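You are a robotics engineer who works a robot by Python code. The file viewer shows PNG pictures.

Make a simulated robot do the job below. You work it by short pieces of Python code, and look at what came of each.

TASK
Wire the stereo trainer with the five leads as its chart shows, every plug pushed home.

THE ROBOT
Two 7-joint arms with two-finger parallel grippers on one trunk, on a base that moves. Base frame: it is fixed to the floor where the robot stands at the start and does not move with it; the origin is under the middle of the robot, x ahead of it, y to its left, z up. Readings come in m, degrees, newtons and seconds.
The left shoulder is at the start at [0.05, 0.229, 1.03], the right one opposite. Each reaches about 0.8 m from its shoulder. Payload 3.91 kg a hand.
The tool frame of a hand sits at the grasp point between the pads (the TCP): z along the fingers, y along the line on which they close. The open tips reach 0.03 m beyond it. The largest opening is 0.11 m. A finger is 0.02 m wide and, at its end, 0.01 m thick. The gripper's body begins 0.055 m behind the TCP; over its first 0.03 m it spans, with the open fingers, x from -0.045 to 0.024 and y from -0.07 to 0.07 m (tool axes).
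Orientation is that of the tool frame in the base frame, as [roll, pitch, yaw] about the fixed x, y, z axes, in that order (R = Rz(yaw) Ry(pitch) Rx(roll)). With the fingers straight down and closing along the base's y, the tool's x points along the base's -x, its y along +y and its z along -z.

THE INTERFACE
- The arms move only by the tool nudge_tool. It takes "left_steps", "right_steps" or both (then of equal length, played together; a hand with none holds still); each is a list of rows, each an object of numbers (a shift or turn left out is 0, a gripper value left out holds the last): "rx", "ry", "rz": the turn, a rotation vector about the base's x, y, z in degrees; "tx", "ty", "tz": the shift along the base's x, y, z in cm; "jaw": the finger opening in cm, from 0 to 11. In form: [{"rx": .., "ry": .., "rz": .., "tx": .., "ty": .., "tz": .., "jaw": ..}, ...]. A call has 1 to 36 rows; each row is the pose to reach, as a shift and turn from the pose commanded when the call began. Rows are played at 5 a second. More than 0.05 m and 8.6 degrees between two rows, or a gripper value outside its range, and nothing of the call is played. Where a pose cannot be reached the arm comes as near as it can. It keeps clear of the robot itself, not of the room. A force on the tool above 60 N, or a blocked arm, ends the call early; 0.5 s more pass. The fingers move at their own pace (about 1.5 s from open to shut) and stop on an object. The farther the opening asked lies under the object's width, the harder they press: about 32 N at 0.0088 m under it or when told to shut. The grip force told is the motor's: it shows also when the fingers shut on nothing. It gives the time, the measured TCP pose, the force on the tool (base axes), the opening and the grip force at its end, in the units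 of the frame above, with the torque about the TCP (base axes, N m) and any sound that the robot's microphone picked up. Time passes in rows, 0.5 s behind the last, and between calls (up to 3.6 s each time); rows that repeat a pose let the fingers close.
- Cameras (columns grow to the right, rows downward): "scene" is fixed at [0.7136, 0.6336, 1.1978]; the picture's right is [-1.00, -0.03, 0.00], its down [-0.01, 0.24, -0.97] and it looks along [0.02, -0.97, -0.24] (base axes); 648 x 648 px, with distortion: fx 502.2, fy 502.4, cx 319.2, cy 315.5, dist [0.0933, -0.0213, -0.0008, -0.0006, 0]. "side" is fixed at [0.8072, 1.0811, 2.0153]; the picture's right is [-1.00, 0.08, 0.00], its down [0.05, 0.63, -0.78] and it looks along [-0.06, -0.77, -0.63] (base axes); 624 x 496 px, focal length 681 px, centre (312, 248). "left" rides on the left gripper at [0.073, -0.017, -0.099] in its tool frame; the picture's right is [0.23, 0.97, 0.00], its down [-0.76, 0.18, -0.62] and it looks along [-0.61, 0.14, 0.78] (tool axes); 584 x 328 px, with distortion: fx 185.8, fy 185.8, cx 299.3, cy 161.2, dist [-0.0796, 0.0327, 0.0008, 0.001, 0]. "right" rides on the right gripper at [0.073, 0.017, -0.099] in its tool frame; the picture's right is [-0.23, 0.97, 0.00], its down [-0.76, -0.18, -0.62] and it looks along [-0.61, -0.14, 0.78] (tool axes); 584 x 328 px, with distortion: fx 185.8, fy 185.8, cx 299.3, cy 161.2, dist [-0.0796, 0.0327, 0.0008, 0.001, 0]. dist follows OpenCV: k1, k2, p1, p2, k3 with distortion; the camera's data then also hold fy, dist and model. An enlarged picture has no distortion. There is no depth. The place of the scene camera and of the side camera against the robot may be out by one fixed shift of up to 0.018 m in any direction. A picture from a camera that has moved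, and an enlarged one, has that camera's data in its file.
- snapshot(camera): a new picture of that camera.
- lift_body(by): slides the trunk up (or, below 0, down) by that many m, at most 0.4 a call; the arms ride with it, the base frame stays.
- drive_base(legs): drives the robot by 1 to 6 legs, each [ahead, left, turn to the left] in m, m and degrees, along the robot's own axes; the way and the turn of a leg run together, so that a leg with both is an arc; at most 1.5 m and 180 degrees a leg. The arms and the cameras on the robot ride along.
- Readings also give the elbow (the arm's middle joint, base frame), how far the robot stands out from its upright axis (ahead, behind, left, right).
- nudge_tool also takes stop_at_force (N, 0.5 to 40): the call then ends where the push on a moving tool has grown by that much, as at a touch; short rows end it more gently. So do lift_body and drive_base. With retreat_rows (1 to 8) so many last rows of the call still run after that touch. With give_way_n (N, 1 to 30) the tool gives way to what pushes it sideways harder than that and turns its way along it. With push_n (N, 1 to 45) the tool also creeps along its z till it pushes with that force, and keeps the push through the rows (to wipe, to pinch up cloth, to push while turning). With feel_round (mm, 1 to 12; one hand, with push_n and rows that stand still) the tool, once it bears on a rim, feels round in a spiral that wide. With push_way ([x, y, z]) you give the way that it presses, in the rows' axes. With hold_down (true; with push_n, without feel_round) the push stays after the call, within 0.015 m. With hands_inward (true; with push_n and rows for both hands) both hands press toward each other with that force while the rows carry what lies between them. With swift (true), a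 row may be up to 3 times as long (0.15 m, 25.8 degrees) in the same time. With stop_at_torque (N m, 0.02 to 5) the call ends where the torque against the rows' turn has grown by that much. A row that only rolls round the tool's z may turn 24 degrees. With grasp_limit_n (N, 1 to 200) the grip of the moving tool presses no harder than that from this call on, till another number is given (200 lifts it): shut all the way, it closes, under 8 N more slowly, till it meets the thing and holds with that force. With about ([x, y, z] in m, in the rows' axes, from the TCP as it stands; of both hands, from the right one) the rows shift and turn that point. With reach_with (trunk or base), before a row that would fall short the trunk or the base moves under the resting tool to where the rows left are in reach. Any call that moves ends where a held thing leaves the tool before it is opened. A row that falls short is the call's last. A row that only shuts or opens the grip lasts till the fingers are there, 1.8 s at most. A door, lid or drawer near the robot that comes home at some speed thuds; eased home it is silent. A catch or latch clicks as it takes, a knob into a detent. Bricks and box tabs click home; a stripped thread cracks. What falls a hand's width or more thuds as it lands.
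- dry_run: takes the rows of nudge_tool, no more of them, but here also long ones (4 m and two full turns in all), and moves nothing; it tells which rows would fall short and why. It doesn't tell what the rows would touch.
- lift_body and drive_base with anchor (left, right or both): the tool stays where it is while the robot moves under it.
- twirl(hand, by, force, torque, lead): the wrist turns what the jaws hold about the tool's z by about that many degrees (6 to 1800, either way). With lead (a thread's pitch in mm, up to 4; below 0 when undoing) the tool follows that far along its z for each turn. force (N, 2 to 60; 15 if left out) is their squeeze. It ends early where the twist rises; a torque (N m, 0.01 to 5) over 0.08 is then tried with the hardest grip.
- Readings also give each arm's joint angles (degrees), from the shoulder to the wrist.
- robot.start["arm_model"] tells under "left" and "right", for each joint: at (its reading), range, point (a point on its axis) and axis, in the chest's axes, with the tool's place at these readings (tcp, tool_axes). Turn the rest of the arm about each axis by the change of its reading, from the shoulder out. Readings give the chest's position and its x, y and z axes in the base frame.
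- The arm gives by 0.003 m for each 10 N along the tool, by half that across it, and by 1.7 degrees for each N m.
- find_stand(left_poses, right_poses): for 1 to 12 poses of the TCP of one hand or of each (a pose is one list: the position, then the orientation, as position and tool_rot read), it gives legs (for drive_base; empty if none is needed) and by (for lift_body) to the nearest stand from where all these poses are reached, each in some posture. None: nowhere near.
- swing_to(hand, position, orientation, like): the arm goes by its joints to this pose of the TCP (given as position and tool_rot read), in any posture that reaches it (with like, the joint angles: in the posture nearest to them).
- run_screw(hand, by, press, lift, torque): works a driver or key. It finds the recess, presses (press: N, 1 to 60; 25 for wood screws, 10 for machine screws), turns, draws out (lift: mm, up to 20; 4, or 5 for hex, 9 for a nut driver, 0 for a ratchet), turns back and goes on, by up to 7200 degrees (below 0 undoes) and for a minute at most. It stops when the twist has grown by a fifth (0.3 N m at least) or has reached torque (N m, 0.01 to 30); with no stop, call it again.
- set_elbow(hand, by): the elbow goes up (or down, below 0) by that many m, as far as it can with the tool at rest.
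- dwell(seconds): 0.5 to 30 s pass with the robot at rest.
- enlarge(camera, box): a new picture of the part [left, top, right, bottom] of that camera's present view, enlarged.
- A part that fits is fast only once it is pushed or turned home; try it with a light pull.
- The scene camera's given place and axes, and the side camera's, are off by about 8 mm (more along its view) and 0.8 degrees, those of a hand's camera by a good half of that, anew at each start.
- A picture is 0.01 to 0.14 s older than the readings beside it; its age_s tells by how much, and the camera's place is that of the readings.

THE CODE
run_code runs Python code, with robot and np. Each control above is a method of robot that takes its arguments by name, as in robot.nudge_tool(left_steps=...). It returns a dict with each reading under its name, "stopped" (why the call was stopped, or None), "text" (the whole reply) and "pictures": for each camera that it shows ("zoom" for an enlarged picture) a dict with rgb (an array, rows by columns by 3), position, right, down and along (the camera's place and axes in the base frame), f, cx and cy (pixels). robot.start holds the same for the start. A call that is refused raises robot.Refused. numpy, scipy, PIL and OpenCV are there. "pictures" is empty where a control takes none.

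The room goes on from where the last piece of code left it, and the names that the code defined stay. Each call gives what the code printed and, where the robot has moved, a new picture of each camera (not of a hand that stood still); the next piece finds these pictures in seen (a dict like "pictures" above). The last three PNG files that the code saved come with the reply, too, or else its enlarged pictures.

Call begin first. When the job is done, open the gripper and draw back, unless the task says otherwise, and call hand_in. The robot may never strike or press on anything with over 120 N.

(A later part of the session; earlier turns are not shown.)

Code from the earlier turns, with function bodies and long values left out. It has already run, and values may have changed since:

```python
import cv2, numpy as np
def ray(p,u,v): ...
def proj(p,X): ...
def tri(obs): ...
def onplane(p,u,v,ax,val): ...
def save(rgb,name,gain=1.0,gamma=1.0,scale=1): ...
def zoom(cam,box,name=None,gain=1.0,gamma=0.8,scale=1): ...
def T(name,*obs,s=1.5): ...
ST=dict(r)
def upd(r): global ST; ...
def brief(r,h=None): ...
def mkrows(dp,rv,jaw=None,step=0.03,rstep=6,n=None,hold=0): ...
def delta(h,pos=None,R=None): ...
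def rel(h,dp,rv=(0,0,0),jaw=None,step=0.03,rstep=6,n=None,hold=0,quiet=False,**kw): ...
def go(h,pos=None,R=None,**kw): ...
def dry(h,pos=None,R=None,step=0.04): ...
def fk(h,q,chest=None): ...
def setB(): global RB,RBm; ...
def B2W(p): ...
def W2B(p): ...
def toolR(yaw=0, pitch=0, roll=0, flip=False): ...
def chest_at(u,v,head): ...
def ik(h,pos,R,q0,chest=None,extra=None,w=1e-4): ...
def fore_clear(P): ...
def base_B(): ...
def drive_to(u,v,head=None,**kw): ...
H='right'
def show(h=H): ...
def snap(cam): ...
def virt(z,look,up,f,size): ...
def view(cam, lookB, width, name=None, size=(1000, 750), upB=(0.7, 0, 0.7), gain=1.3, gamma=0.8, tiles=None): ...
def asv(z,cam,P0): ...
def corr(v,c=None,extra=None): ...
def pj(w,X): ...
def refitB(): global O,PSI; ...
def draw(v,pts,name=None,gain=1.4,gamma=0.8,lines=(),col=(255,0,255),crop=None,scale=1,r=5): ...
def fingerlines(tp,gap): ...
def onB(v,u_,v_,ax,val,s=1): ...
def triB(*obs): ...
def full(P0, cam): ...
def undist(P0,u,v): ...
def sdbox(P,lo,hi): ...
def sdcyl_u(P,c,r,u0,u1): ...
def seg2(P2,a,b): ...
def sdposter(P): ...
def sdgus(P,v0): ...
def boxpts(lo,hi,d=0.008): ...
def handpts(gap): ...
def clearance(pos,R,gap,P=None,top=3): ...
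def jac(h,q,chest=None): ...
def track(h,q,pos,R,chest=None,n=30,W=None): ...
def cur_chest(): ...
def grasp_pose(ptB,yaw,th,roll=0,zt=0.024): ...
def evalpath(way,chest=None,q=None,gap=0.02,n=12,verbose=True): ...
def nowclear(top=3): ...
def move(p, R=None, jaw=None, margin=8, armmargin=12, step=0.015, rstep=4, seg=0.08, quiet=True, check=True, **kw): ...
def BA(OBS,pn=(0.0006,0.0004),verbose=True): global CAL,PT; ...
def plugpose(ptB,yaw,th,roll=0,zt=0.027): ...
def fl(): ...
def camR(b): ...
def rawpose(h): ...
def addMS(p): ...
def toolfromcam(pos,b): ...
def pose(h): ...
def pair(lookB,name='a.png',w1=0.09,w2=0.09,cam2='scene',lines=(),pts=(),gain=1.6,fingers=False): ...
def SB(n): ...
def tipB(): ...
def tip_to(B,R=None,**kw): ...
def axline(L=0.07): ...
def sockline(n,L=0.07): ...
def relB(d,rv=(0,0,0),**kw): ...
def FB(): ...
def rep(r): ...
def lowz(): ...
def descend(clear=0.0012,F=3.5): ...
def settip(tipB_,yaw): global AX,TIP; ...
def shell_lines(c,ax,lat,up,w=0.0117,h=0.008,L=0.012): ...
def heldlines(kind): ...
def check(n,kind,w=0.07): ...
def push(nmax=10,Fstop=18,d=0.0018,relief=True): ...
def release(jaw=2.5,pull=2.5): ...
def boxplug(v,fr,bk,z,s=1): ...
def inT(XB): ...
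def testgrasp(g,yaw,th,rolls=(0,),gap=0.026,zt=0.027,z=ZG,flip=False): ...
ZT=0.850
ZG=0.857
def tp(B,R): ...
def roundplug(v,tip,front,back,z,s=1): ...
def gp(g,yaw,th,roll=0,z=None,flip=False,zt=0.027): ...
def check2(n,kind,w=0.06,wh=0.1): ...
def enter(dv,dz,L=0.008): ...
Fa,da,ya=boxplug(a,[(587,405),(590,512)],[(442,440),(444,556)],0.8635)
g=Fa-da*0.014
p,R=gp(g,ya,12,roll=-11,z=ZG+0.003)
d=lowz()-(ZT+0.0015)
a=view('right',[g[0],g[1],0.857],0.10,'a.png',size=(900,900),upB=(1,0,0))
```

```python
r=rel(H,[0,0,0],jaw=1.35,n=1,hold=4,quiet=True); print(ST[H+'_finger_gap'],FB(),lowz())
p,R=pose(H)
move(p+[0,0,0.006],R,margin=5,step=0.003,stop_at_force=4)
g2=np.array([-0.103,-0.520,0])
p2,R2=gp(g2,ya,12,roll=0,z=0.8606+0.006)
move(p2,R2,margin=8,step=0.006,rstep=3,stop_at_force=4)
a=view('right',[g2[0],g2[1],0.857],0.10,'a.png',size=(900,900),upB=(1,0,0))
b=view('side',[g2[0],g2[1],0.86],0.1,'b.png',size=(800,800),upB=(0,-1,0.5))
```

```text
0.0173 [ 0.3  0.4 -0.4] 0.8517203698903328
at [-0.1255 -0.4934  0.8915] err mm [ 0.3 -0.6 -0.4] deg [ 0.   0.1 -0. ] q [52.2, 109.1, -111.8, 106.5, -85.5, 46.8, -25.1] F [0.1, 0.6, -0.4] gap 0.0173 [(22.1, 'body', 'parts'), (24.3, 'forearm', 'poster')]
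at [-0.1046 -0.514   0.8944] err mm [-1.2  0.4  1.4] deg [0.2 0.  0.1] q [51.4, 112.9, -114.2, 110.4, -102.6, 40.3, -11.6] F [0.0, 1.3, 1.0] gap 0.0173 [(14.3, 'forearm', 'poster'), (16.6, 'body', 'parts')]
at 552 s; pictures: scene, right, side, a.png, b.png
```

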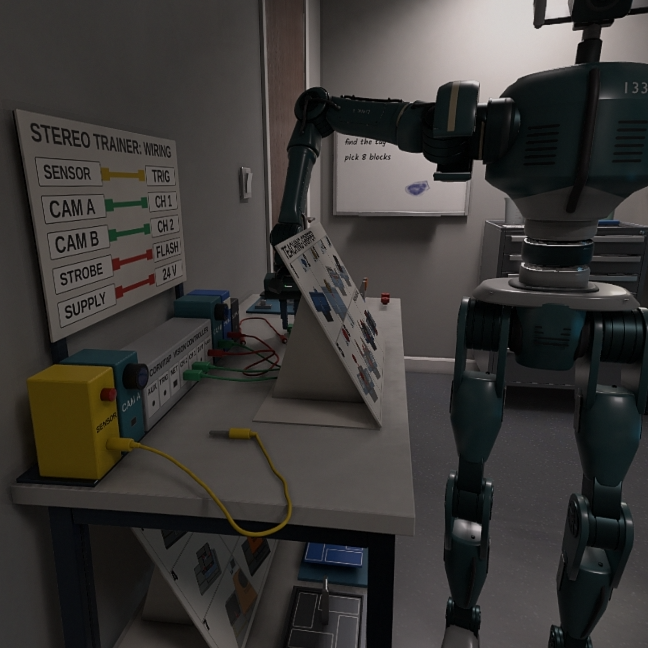

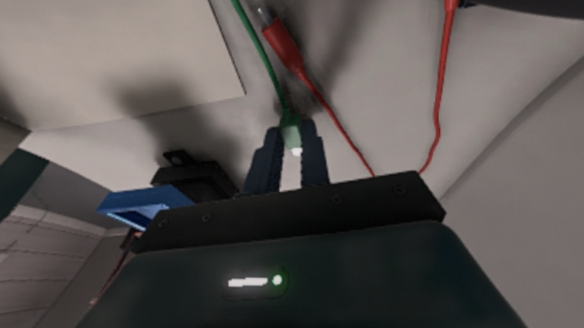

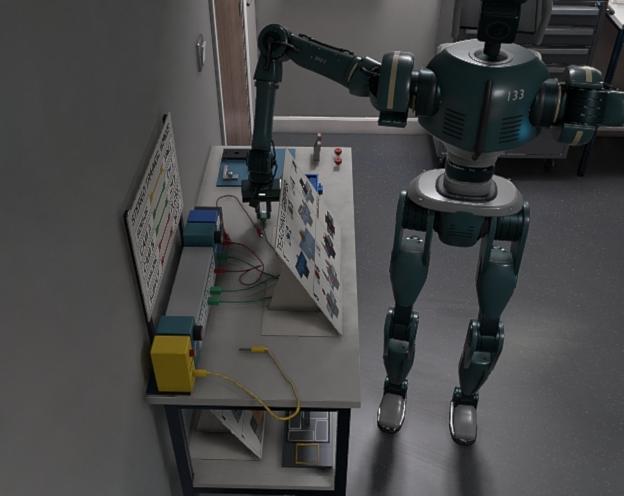

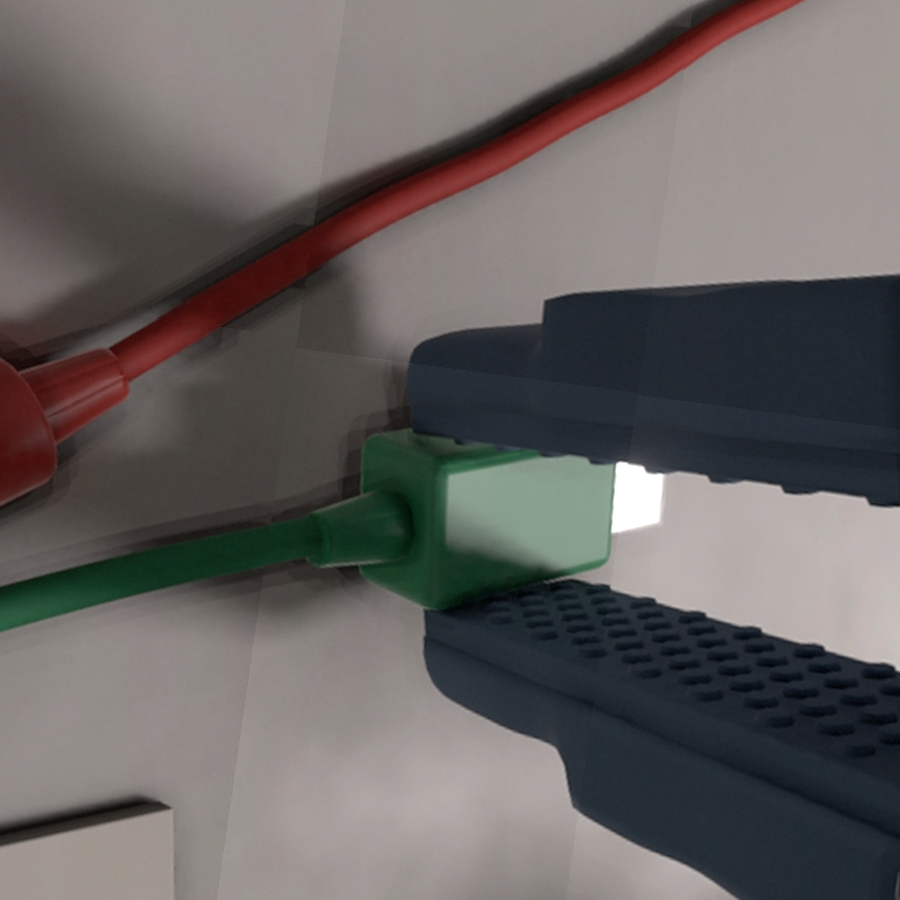

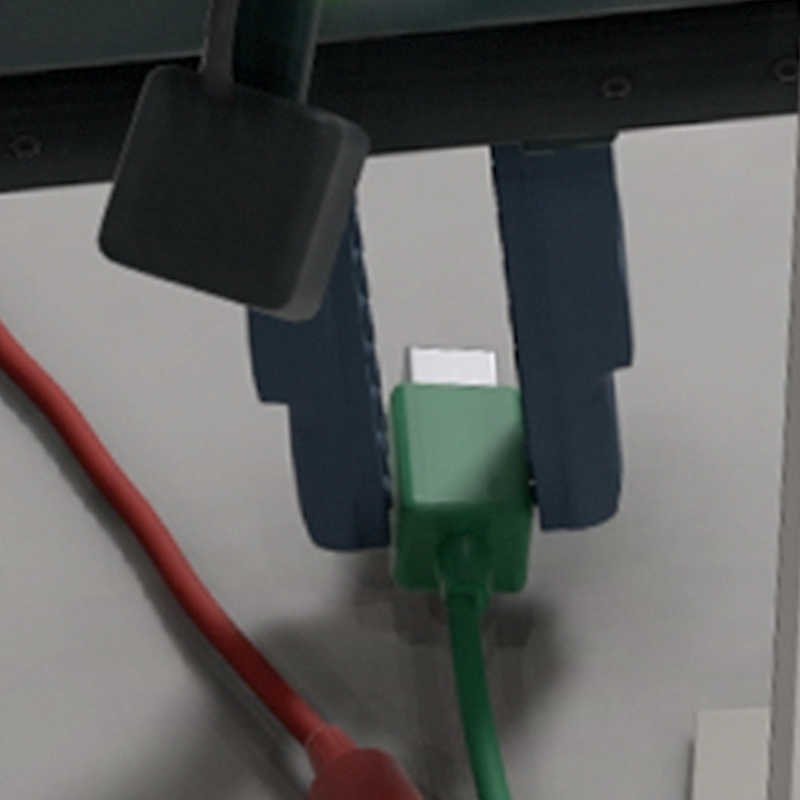

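```python
relB([0.004,0,0],n=2,quiet=True)
r=rel(H,[0,0,-0.009],n=9,stop_at_force=2.5,quiet=True); print(lowz(),FB())
r=rel(H,[0,0,0],jaw=2.4,n=3,hold=2,quiet=True)
gpB=W2B(pose(H)[0]+pose(H)[1].apply([0,0,0.027])); print(gpB)
p,R=gp(gpB-da*0.003,ya,22,z=ZG+0.006)
move(p,R,margin=6,armmargin=9,step=0.005,rstep=3,stop_at_force=4)
a=view('right',[gpB[0],gpB[1],0.857],0.10,'a.png',size=(900,900),upB=(1,0,0))
b=view('side',[gpB[0],gpB[1],0.86],0.1,'b.png',size=(800,800),upB=(0,-1,0.5))
```

```text
t 554.3 stopped: stopped in row 6 (right hand): the force on the tool changed by as much as was asked; the commanded pose now lies on the row's line, as far along as the tool got
  right [0.8299, -0.4994, 0.8897] [179.6, 11.7, 88.3] F [0.4, 0.0, -0.6] gap 0.0173 gf 12.3 q [51.2, 111.9, -114.5, 109.1, -102.6, 39.4, -11.5] elb [0.7677, -0.5867, 1.3431]
  # right joints allow a turn about the tool's z of: [190.0, -160.0]
  # stops so far: 1
  # stopped in row 6 (right hand): the force on the tool changed by as much as was asked; the commanded pose now lies on the row's line, as far along as the tool got
0.8574799063469024 [ 0.4  0.  -0.6]
[-0.0987 -0.5189  0.8642]
at [-0.1    -0.5059  0.888 ] err mm [-0.3 -0.  -0. ] deg [-0.1  0.   0.1] q [49.6, 105.9, -110.1, 107.3, -103.7, 52.4, -6.1] F [0.7, 0.5, -0.1] gap 0.0243 [(14.4, 'forearm', 'poster'), (20.3, 'body', 'parts')]
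at 557 s; pictures: scene, right, side, a.png, b.png
```

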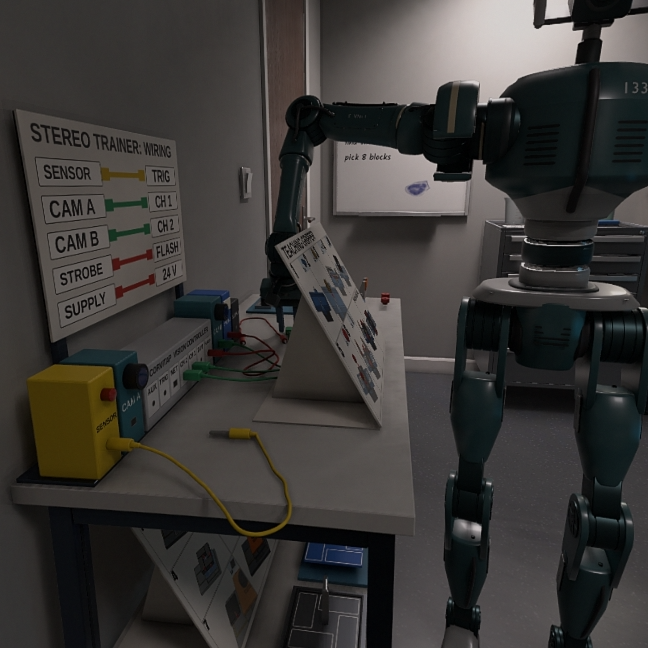

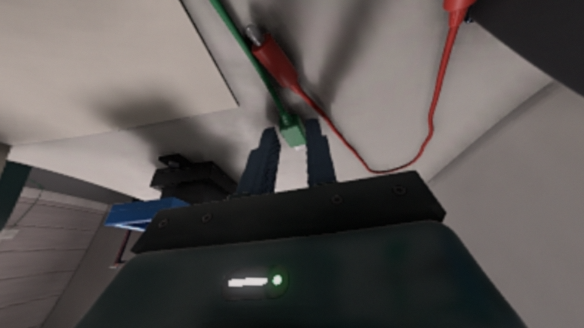

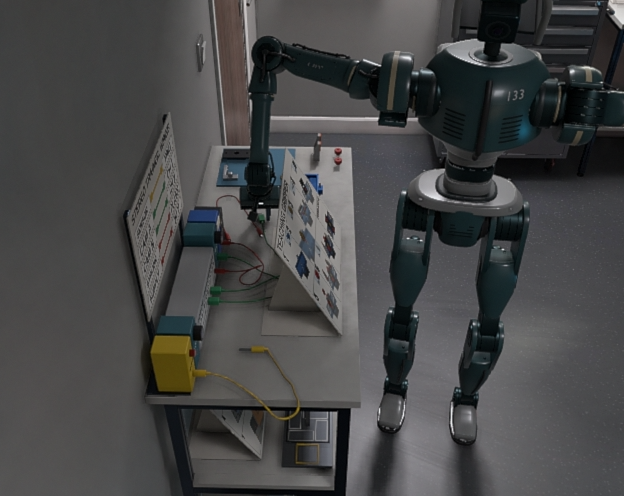

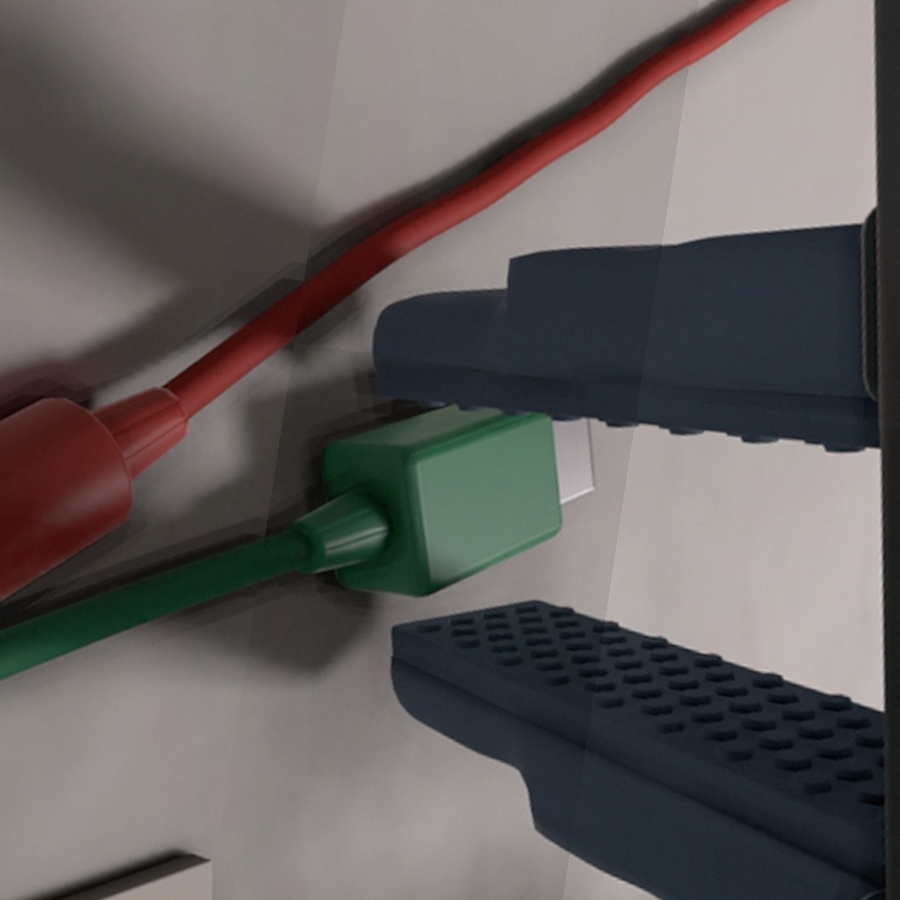

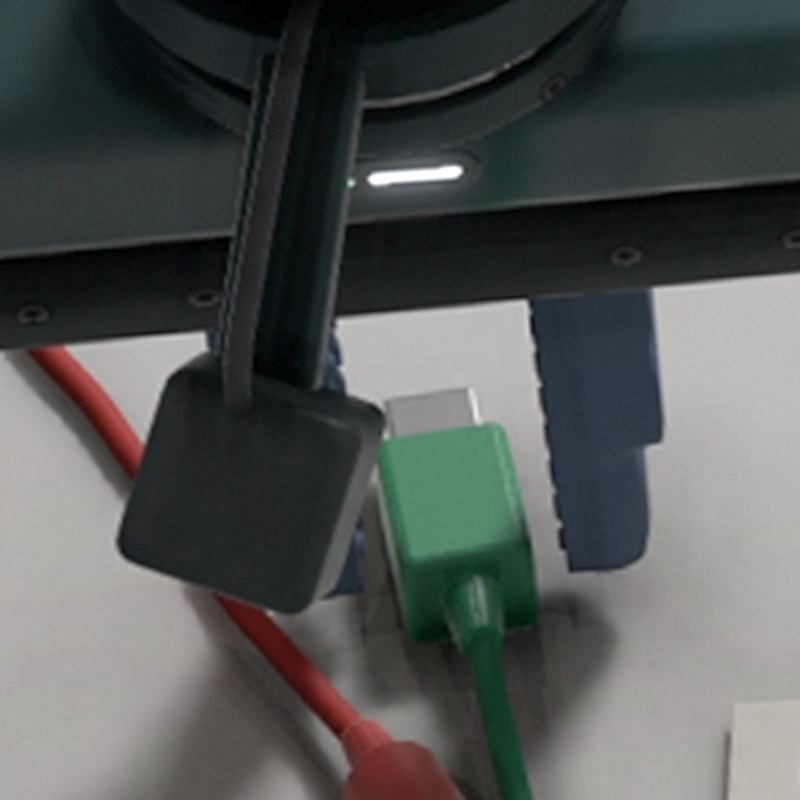

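```python
Fa,da,ya=boxplug(a,[(551,405),(562,530)],[(410,455),(425,598)],0.8635)
g=Fa-da*0.018
p,R=gp(g,ya,22,z=ZG+0.005)
move(p,R,margin=6,armmargin=9,step=0.005,rstep=3,stop_at_force=4)
descend()
print('grip point',W2B(pose(H)[0]+pose(H)[1].apply([0,0,0.027])),g)
a=view('right',[g[0],g[1],0.857],0.08,'a.png',size=(900,900),upB=(1,0,0))
```

```text
front [-0.0961 -0.5319  0.8635] back [-0.1009 -0.5061  0.8635] len 0.0262 w 0.0154 yaw -79.3
NOT MOVED (piece 1/1): [(8.7, 'forearm', 'poster')] err 0.000 [  49.  106. -110.  109. -108.   52.   -8.]
Traceback (most recent call last):
  File "code118", line 4, in <module>
    move(p,R,margin=6,armmargin=9,step=0.005,rstep=3,stop_at_force=4)
    ~~~~^^^^^^^^^^^^^^^^^^^^^^^^^^^^^^^^^^^^^^^^^^^^^^^^^^^^^^^^^^^^^
  File "code26", line 17, in move
    print('NOT MOVED (piece %d/%d):'%(i,ns),bad[:3],'err %.3f'%err,o[-1][0].round(0)); raise RuntimeError('unsafe')
                                                                                       ^^^^^^^^^^^^^^^^^^^^^^^^^^^^
RuntimeError: unsafe
at 557 s; pictures: none, as the robot has not moved
```

```python
yh=-85.0
p,R=gp(g,yh,22,z=ZG+0.005)
move(p,R,margin=6,armmargin=9,step=0.005,rstep=3,stop_at_force=4)
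descend()
print('grip point',W2B(pose(H)[0]+pose(H)[1].apply([0,0,0.027])),g)
r=rel(H,[0,0,0],jaw=0,n=1,hold=3,quiet=True); print(ST[H+'_finger_gap'],FB(),lowz(),nowclear(2))
a=view('right',[g[0],g[1],0.857],0.08,'a.png',size=(900,900),upB=(1,0,0))
b=view('side',[g[0],g[1],0.86],0.1,'b.png',size=(800,800),upB=(0,-1,0.5))
```

```text
at [-0.1013 -0.5046  0.8851] err mm [-1.  -0.5 -1.9] deg [-0.1  0.   0. ] q [49.5, 105.6, -110.0, 107.3, -104.1, 52.4, -6.0] F [0.8, 0.6, -0.1] gap 0.0243 [(13.7, 'forearm', 'poster'), (18.3, 'body', 'parts')]
low 0.8528 F [ 0.3 -0.4 -0.7] tcp [-0.0995 -0.5044  0.8843] [(14.3, 'forearm', 'poster')]
grip point [-0.0987 -0.5145  0.8593] [-0.0994 -0.5142  0.8635]
0.0157 [-0.1 -0.4  0. ] 0.8526836483153992 [(14.3, 'forearm', 'poster'), (19.8, 'body', 'parts')]
at 560 s; pictures: scene, right, side, a.png, b.png
```

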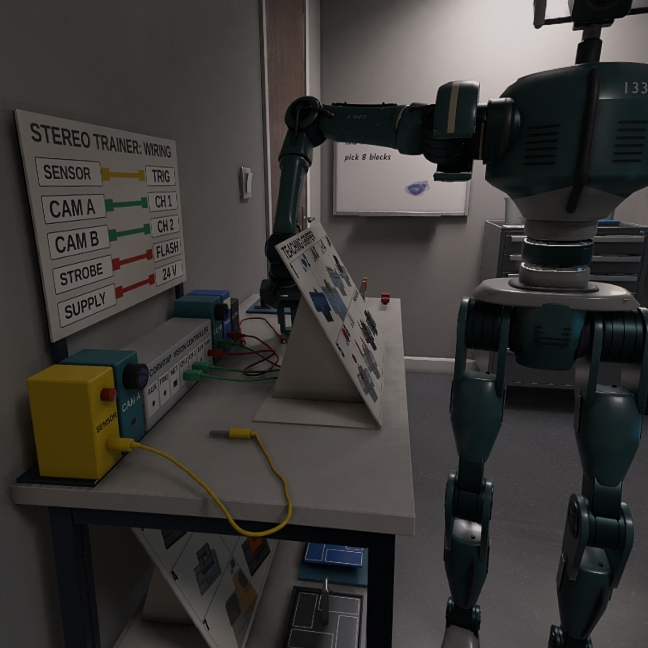

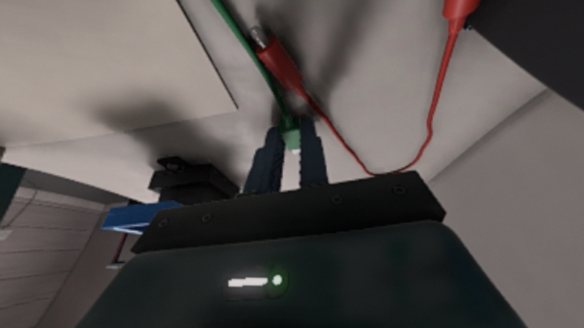

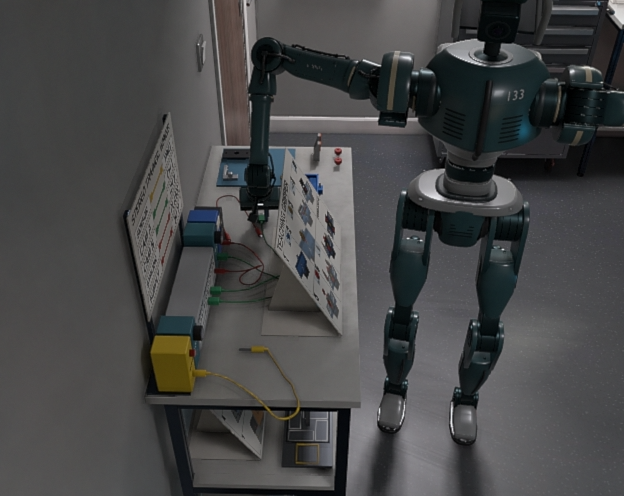

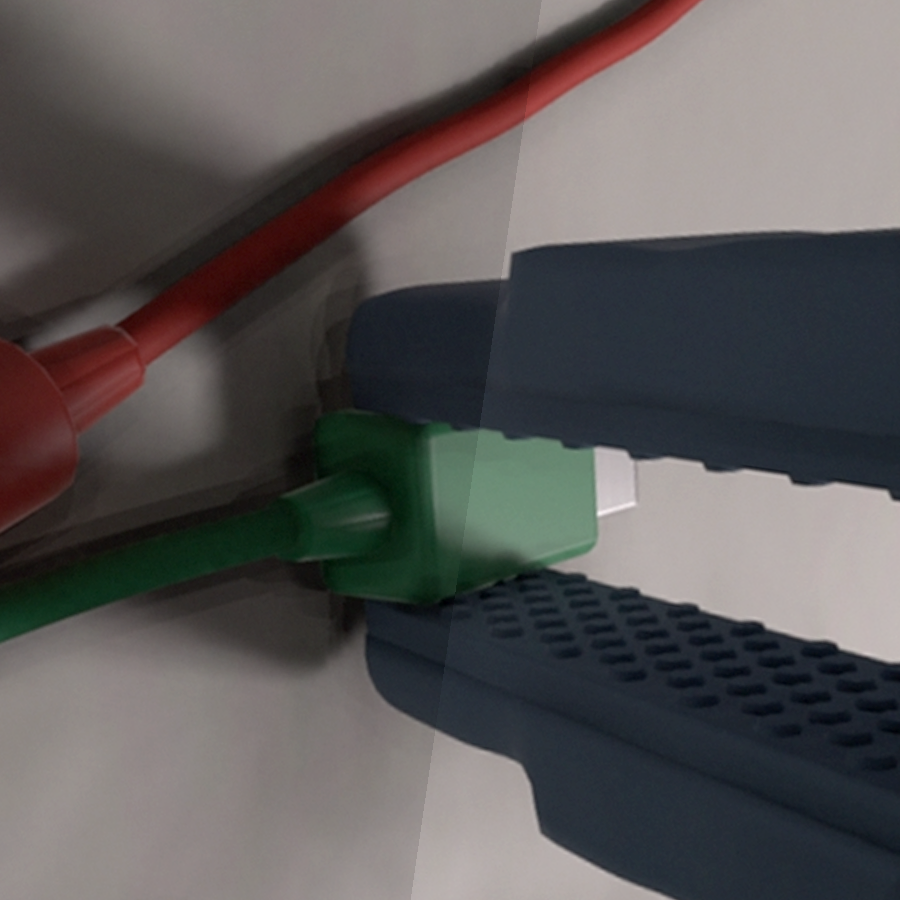

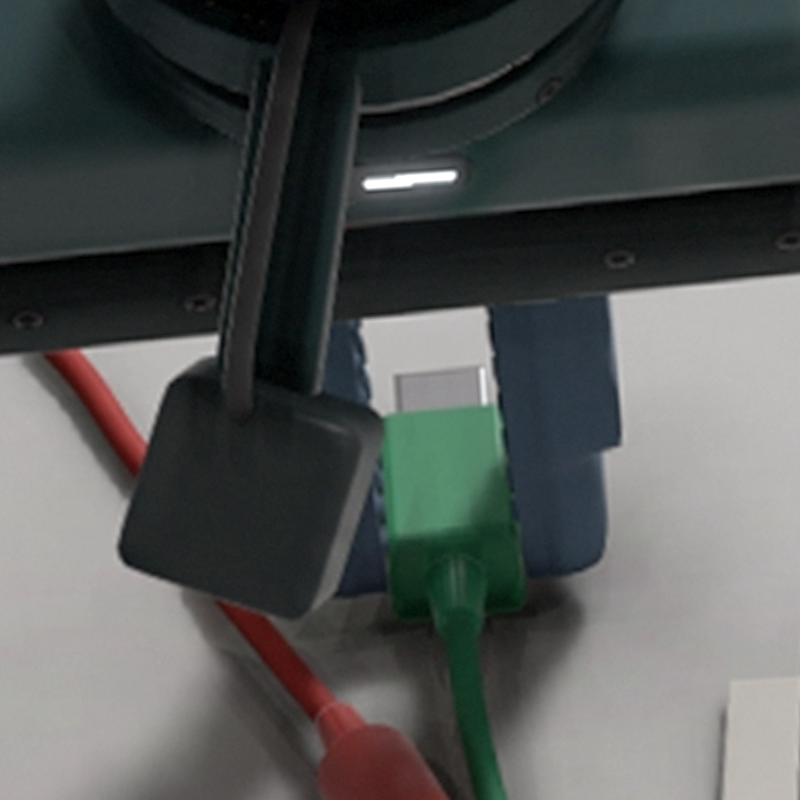

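```python
r=rel(H,[0,0,0],jaw=2.2,n=1,hold=2,quiet=True)
r=rel(H,[0,0,-(lowz()-0.8502)],n=3,hold=1,stop_at_force=3.5,quiet=True); print(lowz(),FB())
r=rel(H,[0,0,0],jaw=0,n=1,hold=3,quiet=True); print(ST[H+'_finger_gap'],FB(),lowz(),nowclear(2))
a=view('right',[g[0],g[1],0.857],0.08,'a.png',size=(900,900),upB=(1,0,0))
```

```text
0.8529513224864677 [-0.1  0.7 -0.3]
0.0158 [-0.5  0.1  0.3] 0.8516299254585032 [(13.9, 'forearm', 'poster'), (20.1, 'body', 'parts')]
at 563 s; pictures: scene, side, a.png
```

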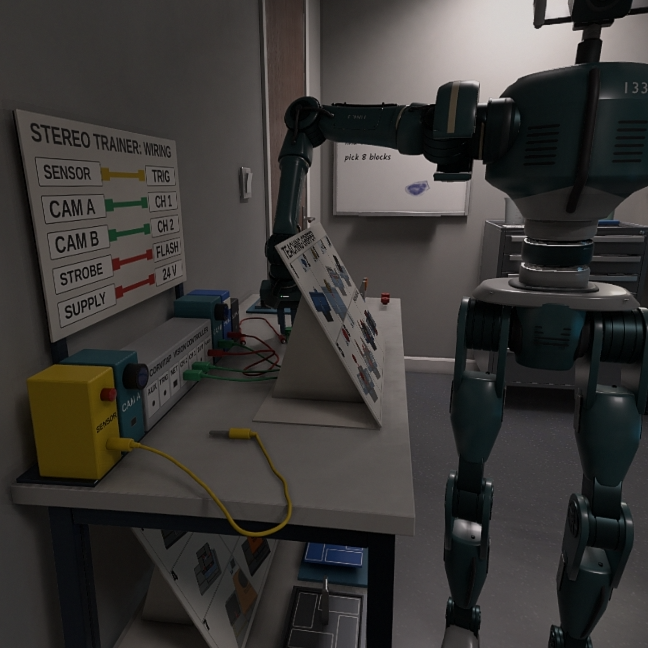

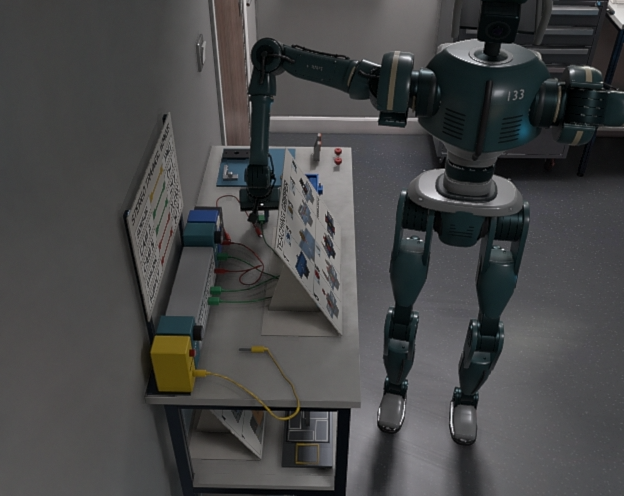

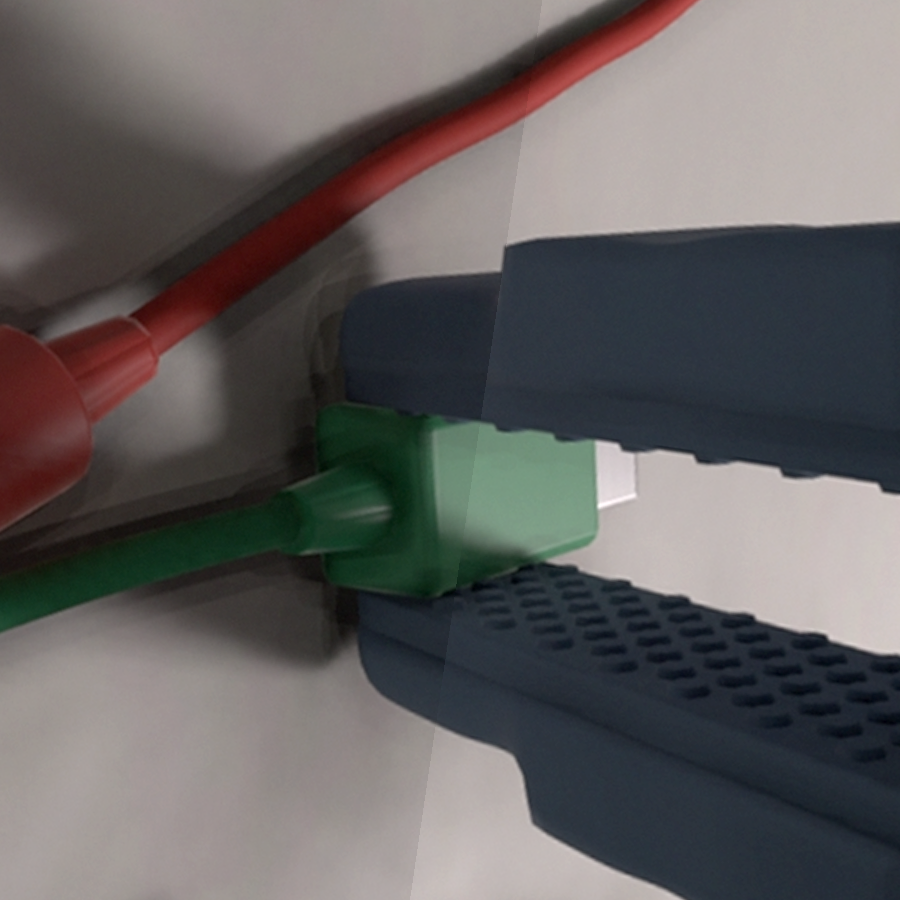

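```python
r=rel(H,[0,0,0],jaw=2.2,n=1,hold=2,quiet=True)
r=rel(H,[0,0,-0.0016],n=2,hold=2,stop_at_force=3.5,quiet=True); print(lowz(),FB())
r=rel(H,[0,0,0],jaw=0,n=1,hold=3,quiet=True); print(ST[H+'_finger_gap'],FB(),lowz(),nowclear(2))
a=view('right',[g[0],g[1],0.857],0.08,'a.png',size=(900,900),upB=(1,0,0))
```

```text
0.8497204630330775 [-0.5  0.   0.5]
0.0157 [0.3 0.5 1. ] 0.8497152050701742 [(12.8, 'forearm', 'poster'), (17.9, 'body', 'parts')]
at 566 s; pictures: scene, side, a.png
```

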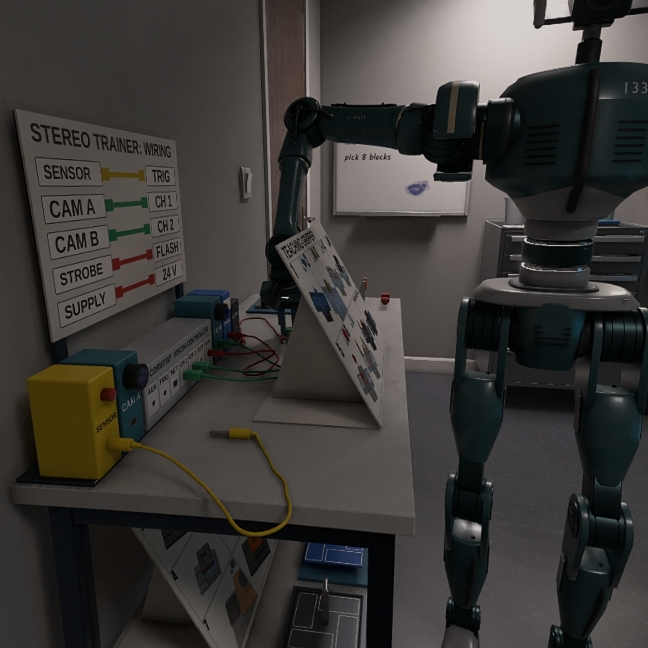

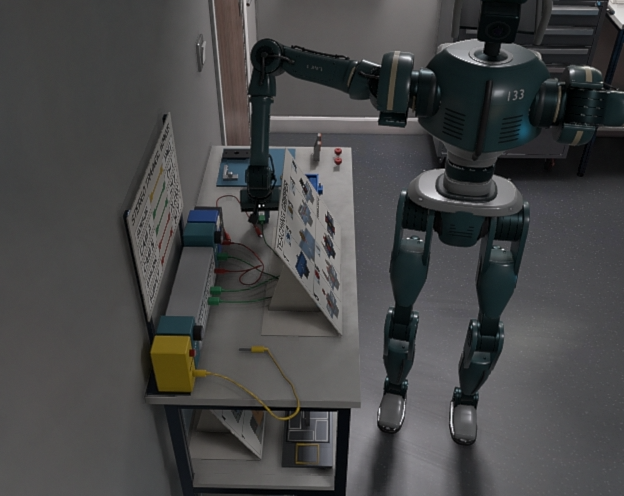

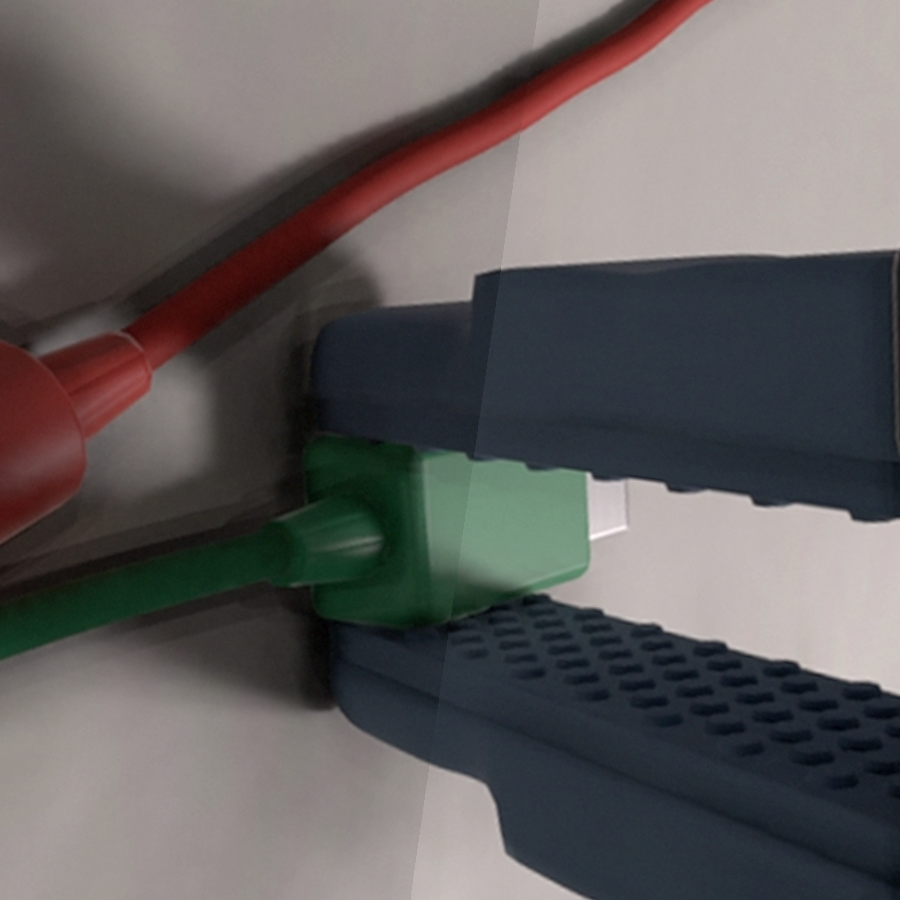

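```python
r=rel(H,[0,0,0.001],n=1,hold=1,quiet=True)
r=rel(H,[0,0,0],jaw=2.5,n=3,hold=2,quiet=True)
p,R=pose(H); gA=W2B(p+R.apply([0,0,0.027])); print(gA)
move(p+RBm@[0.004,0,0.04],R,margin=5,armmargin=8,step=0.008,stop_at_force=4)
move(B2W([-0.06,-0.45,1.08]),toolR(-85,5),margin=8)
move(B2W([-0.055,-0.25,1.13]),toolR(-60,0),margin=8)
a=view('scene',[-0.12,-0.02,0.86],0.2,'a.png',size=(1000,700),upB=(0,0,1))
b=view('side',[-0.12,-0.02,0.86],0.3,'b.png',size=(1000,800),upB=(0,-1,0.5))
```

```text
[-0.0995 -0.514   0.8572]
at [-0.0953 -0.5047  0.9218] err mm [ 1.  -0.7 -0.4] deg [ 0.1 -0.   0.1] q [49.4, 111.4, -104.9, 111.0, -101.9, 57.0, -9.8] F [0.0, 1.1, -0.1] gap 0.0248 [(21.2, 'forearm', 'poster'), (22.0, 'wrist', 'poster')]
at [-0.0588 -0.4499  1.0795] err mm [ 1.2  0.1 -0.5] deg [-0.1 -0.  -0.1] q [58.3, 129.6, -82.2, 112.6, -80.3, 71.2, -31.5] F [-0.7, -1.0, 0.0] gap 0.0248 [(54.6, 'body', 'poster'), (83.5, 'fingers', 'poster')]
at [-0.054  -0.2502  1.1306] err mm [ 1.  -0.2  0.6] deg [0.1 0.  0.1] q [56.4, 97.6, -54.0, 95.6, -85.6, 92.1, -40.1] F [0.1, 0.2, -0.6] gap 0.0248 [(75.6, 'body', 'chart'), (86.2, 'body', 'poster')]
at 578 s; pictures: scene, right, side, a.png, b.png
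```

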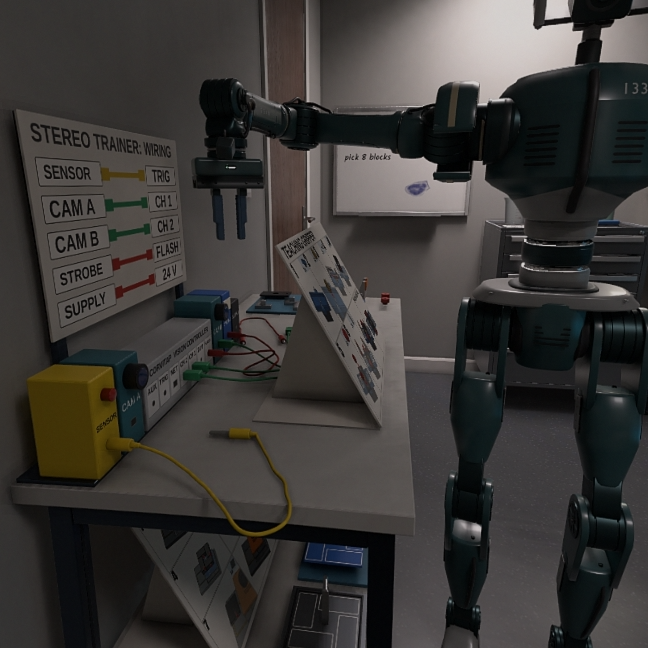

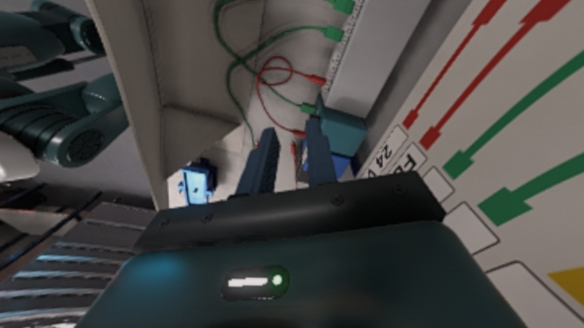

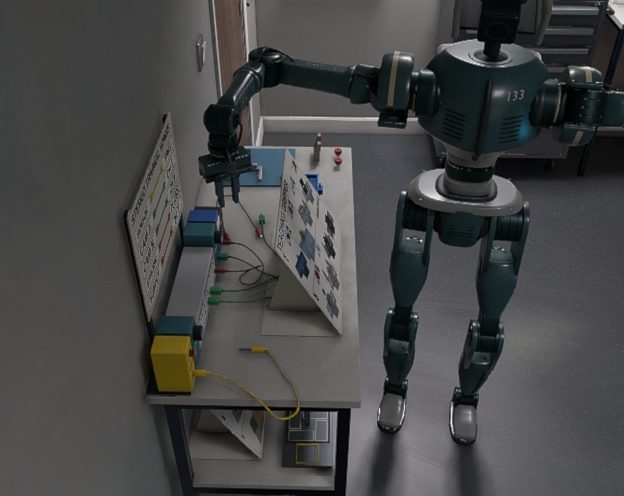

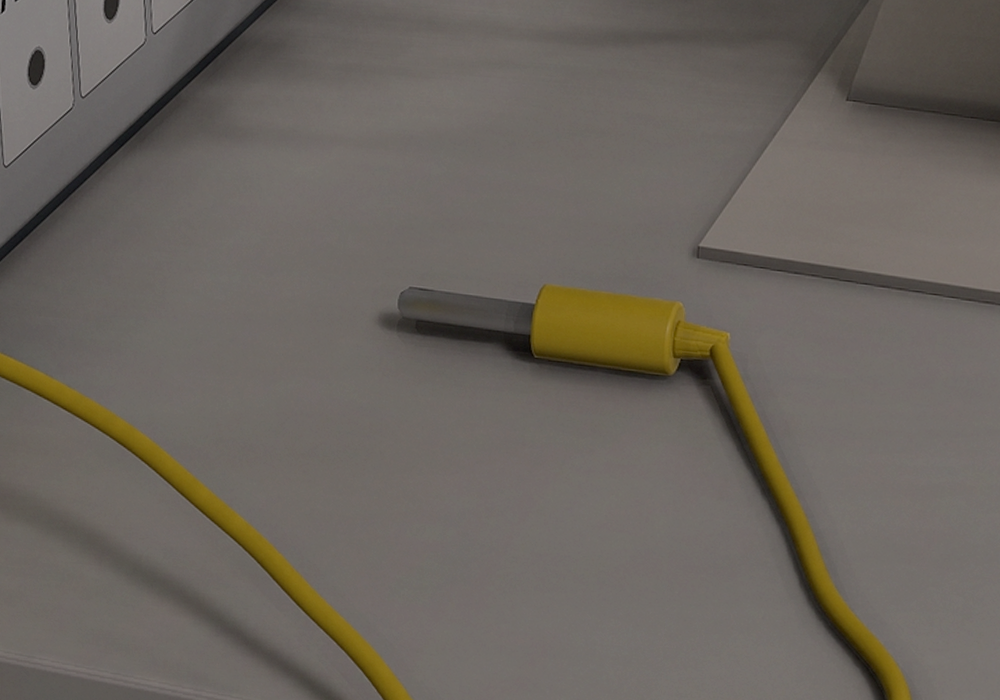

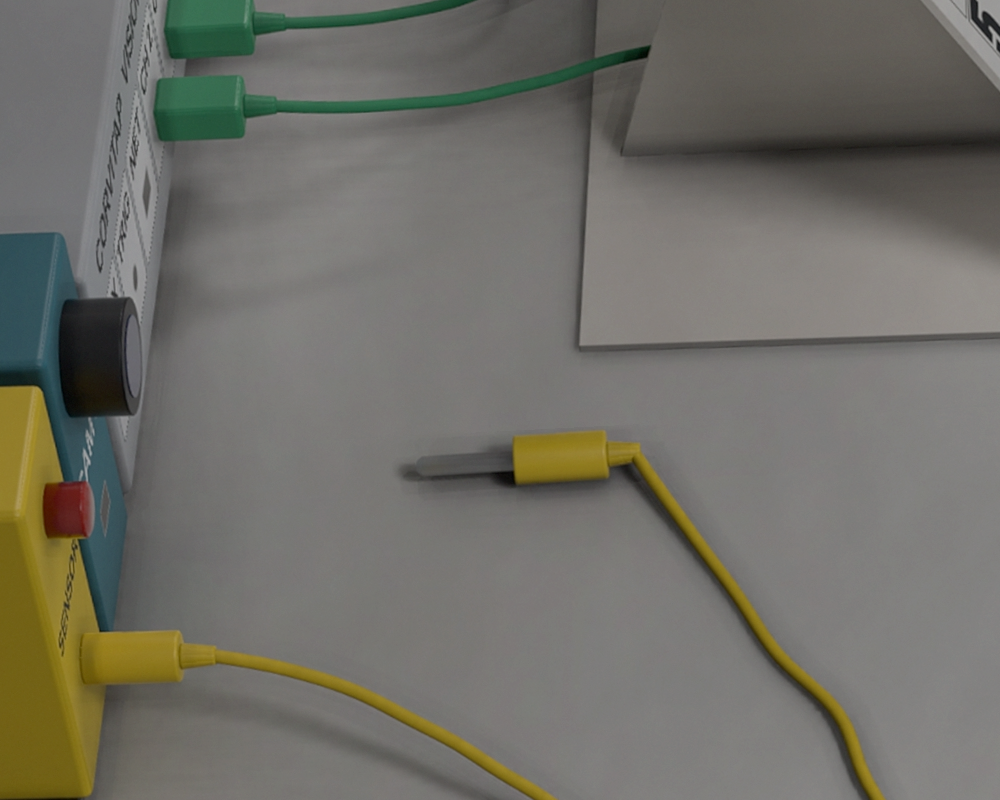

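```python
TY,FY,dY,yY=roundplug(b,(418,466),(514,460),(607,456),0.857)
TY2,FY2,dY2,yY2=roundplug(a,(400,302),(537,320),(678,338),0.857)
gY=FY-dY*0.018
s=SB('TRIG')
def ywp(th,roll=0):
    R=toolR(0,th,roll)
    return [('above',gp(gY+[0.05,0.0,0],0,th,roll,z=1.1)),('ab2',gp(gY+[0.0,0.02,0],0,th,roll,z=0.95)),('grasp',gp(gY,0,th,roll,z=0.857)),('lift',gp(gY,0,th,roll,z=0.89)),('pre',gp(s+[-0.054,0,0],0,th,roll)),('in',gp(s+[-0.018,0,0],0,th,roll))]
for (v0,hd) in [(-0.36,80.4),(-0.2,80.4),(-0.05,80.4),(0.1,80.4)]:
    print('stand',v0,hd); evalpath(ywp(3),chest_at(-0.664,v0,hd))
```

```text
tip [-0.0866 -0.0145  0.857 ] front [-0.1156 -0.0158  0.857 ] back [-0.1437 -0.0163  0.857 ] pin 0.0291 body 0.0281 yaw 1.8
tip [-0.0866 -0.014   0.857 ] front [-0.1152 -0.0158  0.857 ] back [-0.1441 -0.0179  0.857 ] pin 0.0287 body 0.0289 yaw 3.9
stand -0.36 80.4
   above    err 0.000 [  63.   75.  -50.   86. -101.  104.  -92.] elb [-0.12 -0.31  1.25] [(66.4, 'elbow', 'poster')] [(66.4, 'elbow', 'poster')]
   ab2      err 0.000 [  49.   69.  -57.   88. -106.   84.  -84.] elb [-0.13 -0.29  1.21] [(19.2, 'forearm', 'poster')] [(19.2, 'forearm', 'poster')]
   grasp    err 0.000 [  40.   66.  -61.   83. -110.   71.  -84.] elb [-0.14 -0.3   1.18] [(-17.2, 'forearm', 'poster')] [(-17.2, 'forearm', 'poster')]
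   lift     err 0.000 [  42.   69.  -60.   87. -108.   75.  -83.] elb [-0.14 -0.3   1.19] [(-16.5, 'forearm', 'poster')] [(-16.5, 'forearm', 'poster')]
   pre      err 0.000 [  38.   77.  -59.   80. -100.   68.  -97.] elb [-0.13 -0.34  1.22] [(-2.8, 'forearm', 'poster')] [(-2.8, 'forearm', 'poster')]
   in       err 0.000 [  40.   75.  -58.   71.  -98.   69. -105.] elb [-0.13 -0.33  1.21] [(10.3, 'body', 'camA')] [(32.2, 'elbow', 'poster')]
stand -0.2 80.4
   above    err 0.000 [ 58. 111. -60. 111. -83.  85. -97.] elb [-0.15 -0.31  1.34] [(82.3, 'body', 'poster')] [(108.9, 'forearm', 'chart')]
   ab2      err 0.000 [ 49. 100. -77. 115. -99.  63. -81.] elb [-0.13 -0.26  1.31] [(21.0, 'body', 'poster')] [(36.0, 'forearm', 'poster')]
   grasp    err 0.000 [  42.   93.  -86.  108. -108.   49.  -77.] elb [-0.12 -0.24  1.28] [(-11.5, 'forearm', 'poster')] [(-11.5, 'forearm', 'poster')]
   lift     err 0.000 [  44.   97.  -83.  112. -105.   53.  -78.] elb [-0.13 -0.25  1.29] [(-11.8, 'forearm', 'poster')] [(-11.8, 'forearm', 'poster')]
   pre      err 0.000 [  43.  103.  -87.  100.  -91.   45. -100.] elb [-0.13 -0.27  1.32] [(1.5, 'forearm', 'poster')] [(1.5, 'forearm', 'poster')]
   in       err 0.000 [  44.  101.  -87.   92.  -85.   46. -109.] elb [-0.13 -0.27  1.31] [(10.3, 'body', 'camA')] [(58.6, 'forearm', 'poster')]
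stand -0.05 80.4
   above    err 0.000 [  66.  138.  -77.  120.  -79.   77. -116.] elb [-0.24 -0.27  1.37] [(84.9, 'body', 'poster')] [(126.3, 'forearm', 'wall')]
   ab2      err 0.000 [  66.  126. -104.  127. -103.   54.  -96.] elb [-0.2  -0.23  1.34] [(21.0, 'body', 'poster')] [(38.7, 'forearm', 'poster')]
   grasp    err 0.000 [  68.  115. -124.  117. -116.   39.  -87.] elb [-0.16 -0.2   1.31] [(-17.2, 'forearm', 'poster')] [(-17.2, 'forearm', 'poster')]
   lift     err 0.000 [  66.  120. -117.  121. -111.   43.  -91.] elb [-0.18 -0.22  1.33] [(-16.9, 'forearm', 'poster')] [(-16.9, 'forearm', 'poster')]
   pre      err 0.000 [  67.  122. -118.  105.  -92.   40. -119.] elb [-0.19 -0.22  1.33] [(-2.1, 'forearm', 'poster')] [(-2.1, 'forearm', 'poster')]
   in       err 0.000 [  69.  120. -118.   96.  -85.   42. -127.] elb [-0.18 -0.22  1.32] [(10.3, 'body', 'camA')] [(47.9, 'forearm', 'poster')]
stand 0.1 80.4
   above    err 0.060 [  82.  146.  -85.  107.  -85.   87. -139.] elb [-0.29 -0.16  1.32] [(84.9, 'body', 'poster')] [(93.6, 'forearm', 'chart')]
   ab2      err 0.134 [  96.  147.  -91.  121.  -95.   95. -126.] elb [-0.29 -0.16  1.25] [(27.0, 'body', 'poster')] [(97.4, 'forearm', 'poster')]
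   grasp    err 0.083 [  59.  127. -135.  112. -107.   17. -109.] elb [-0.21 -0.09  1.36] [(-5.6, 'forearm', 'poster')] [(-5.6, 'forearm', 'poster')]
   lift     err 0.000 [  52.  131. -128.  116.  -99.   18. -116.] elb [-0.22 -0.09  1.39] [(-3.6, 'forearm', 'poster')] [(-3.6, 'forearm', 'poster')]
   pre      err 0.000 [  66.  134. -130.   95.  -70.   31. -155.] elb [-0.23 -0.12  1.35] [(6.2, 'wrist', 'poster')] [(7.3, 'forearm', 'poster')]
   in       err 0.000 [  70.  131. -129.   87.  -67.   37. -160.] elb [-0.22 -0.11  1.33] [(10.3, 'body', 'camA')] [(40.7, 'forearm', 'poster')]
at 578 s; pictures: none, as the robot has not moved
```

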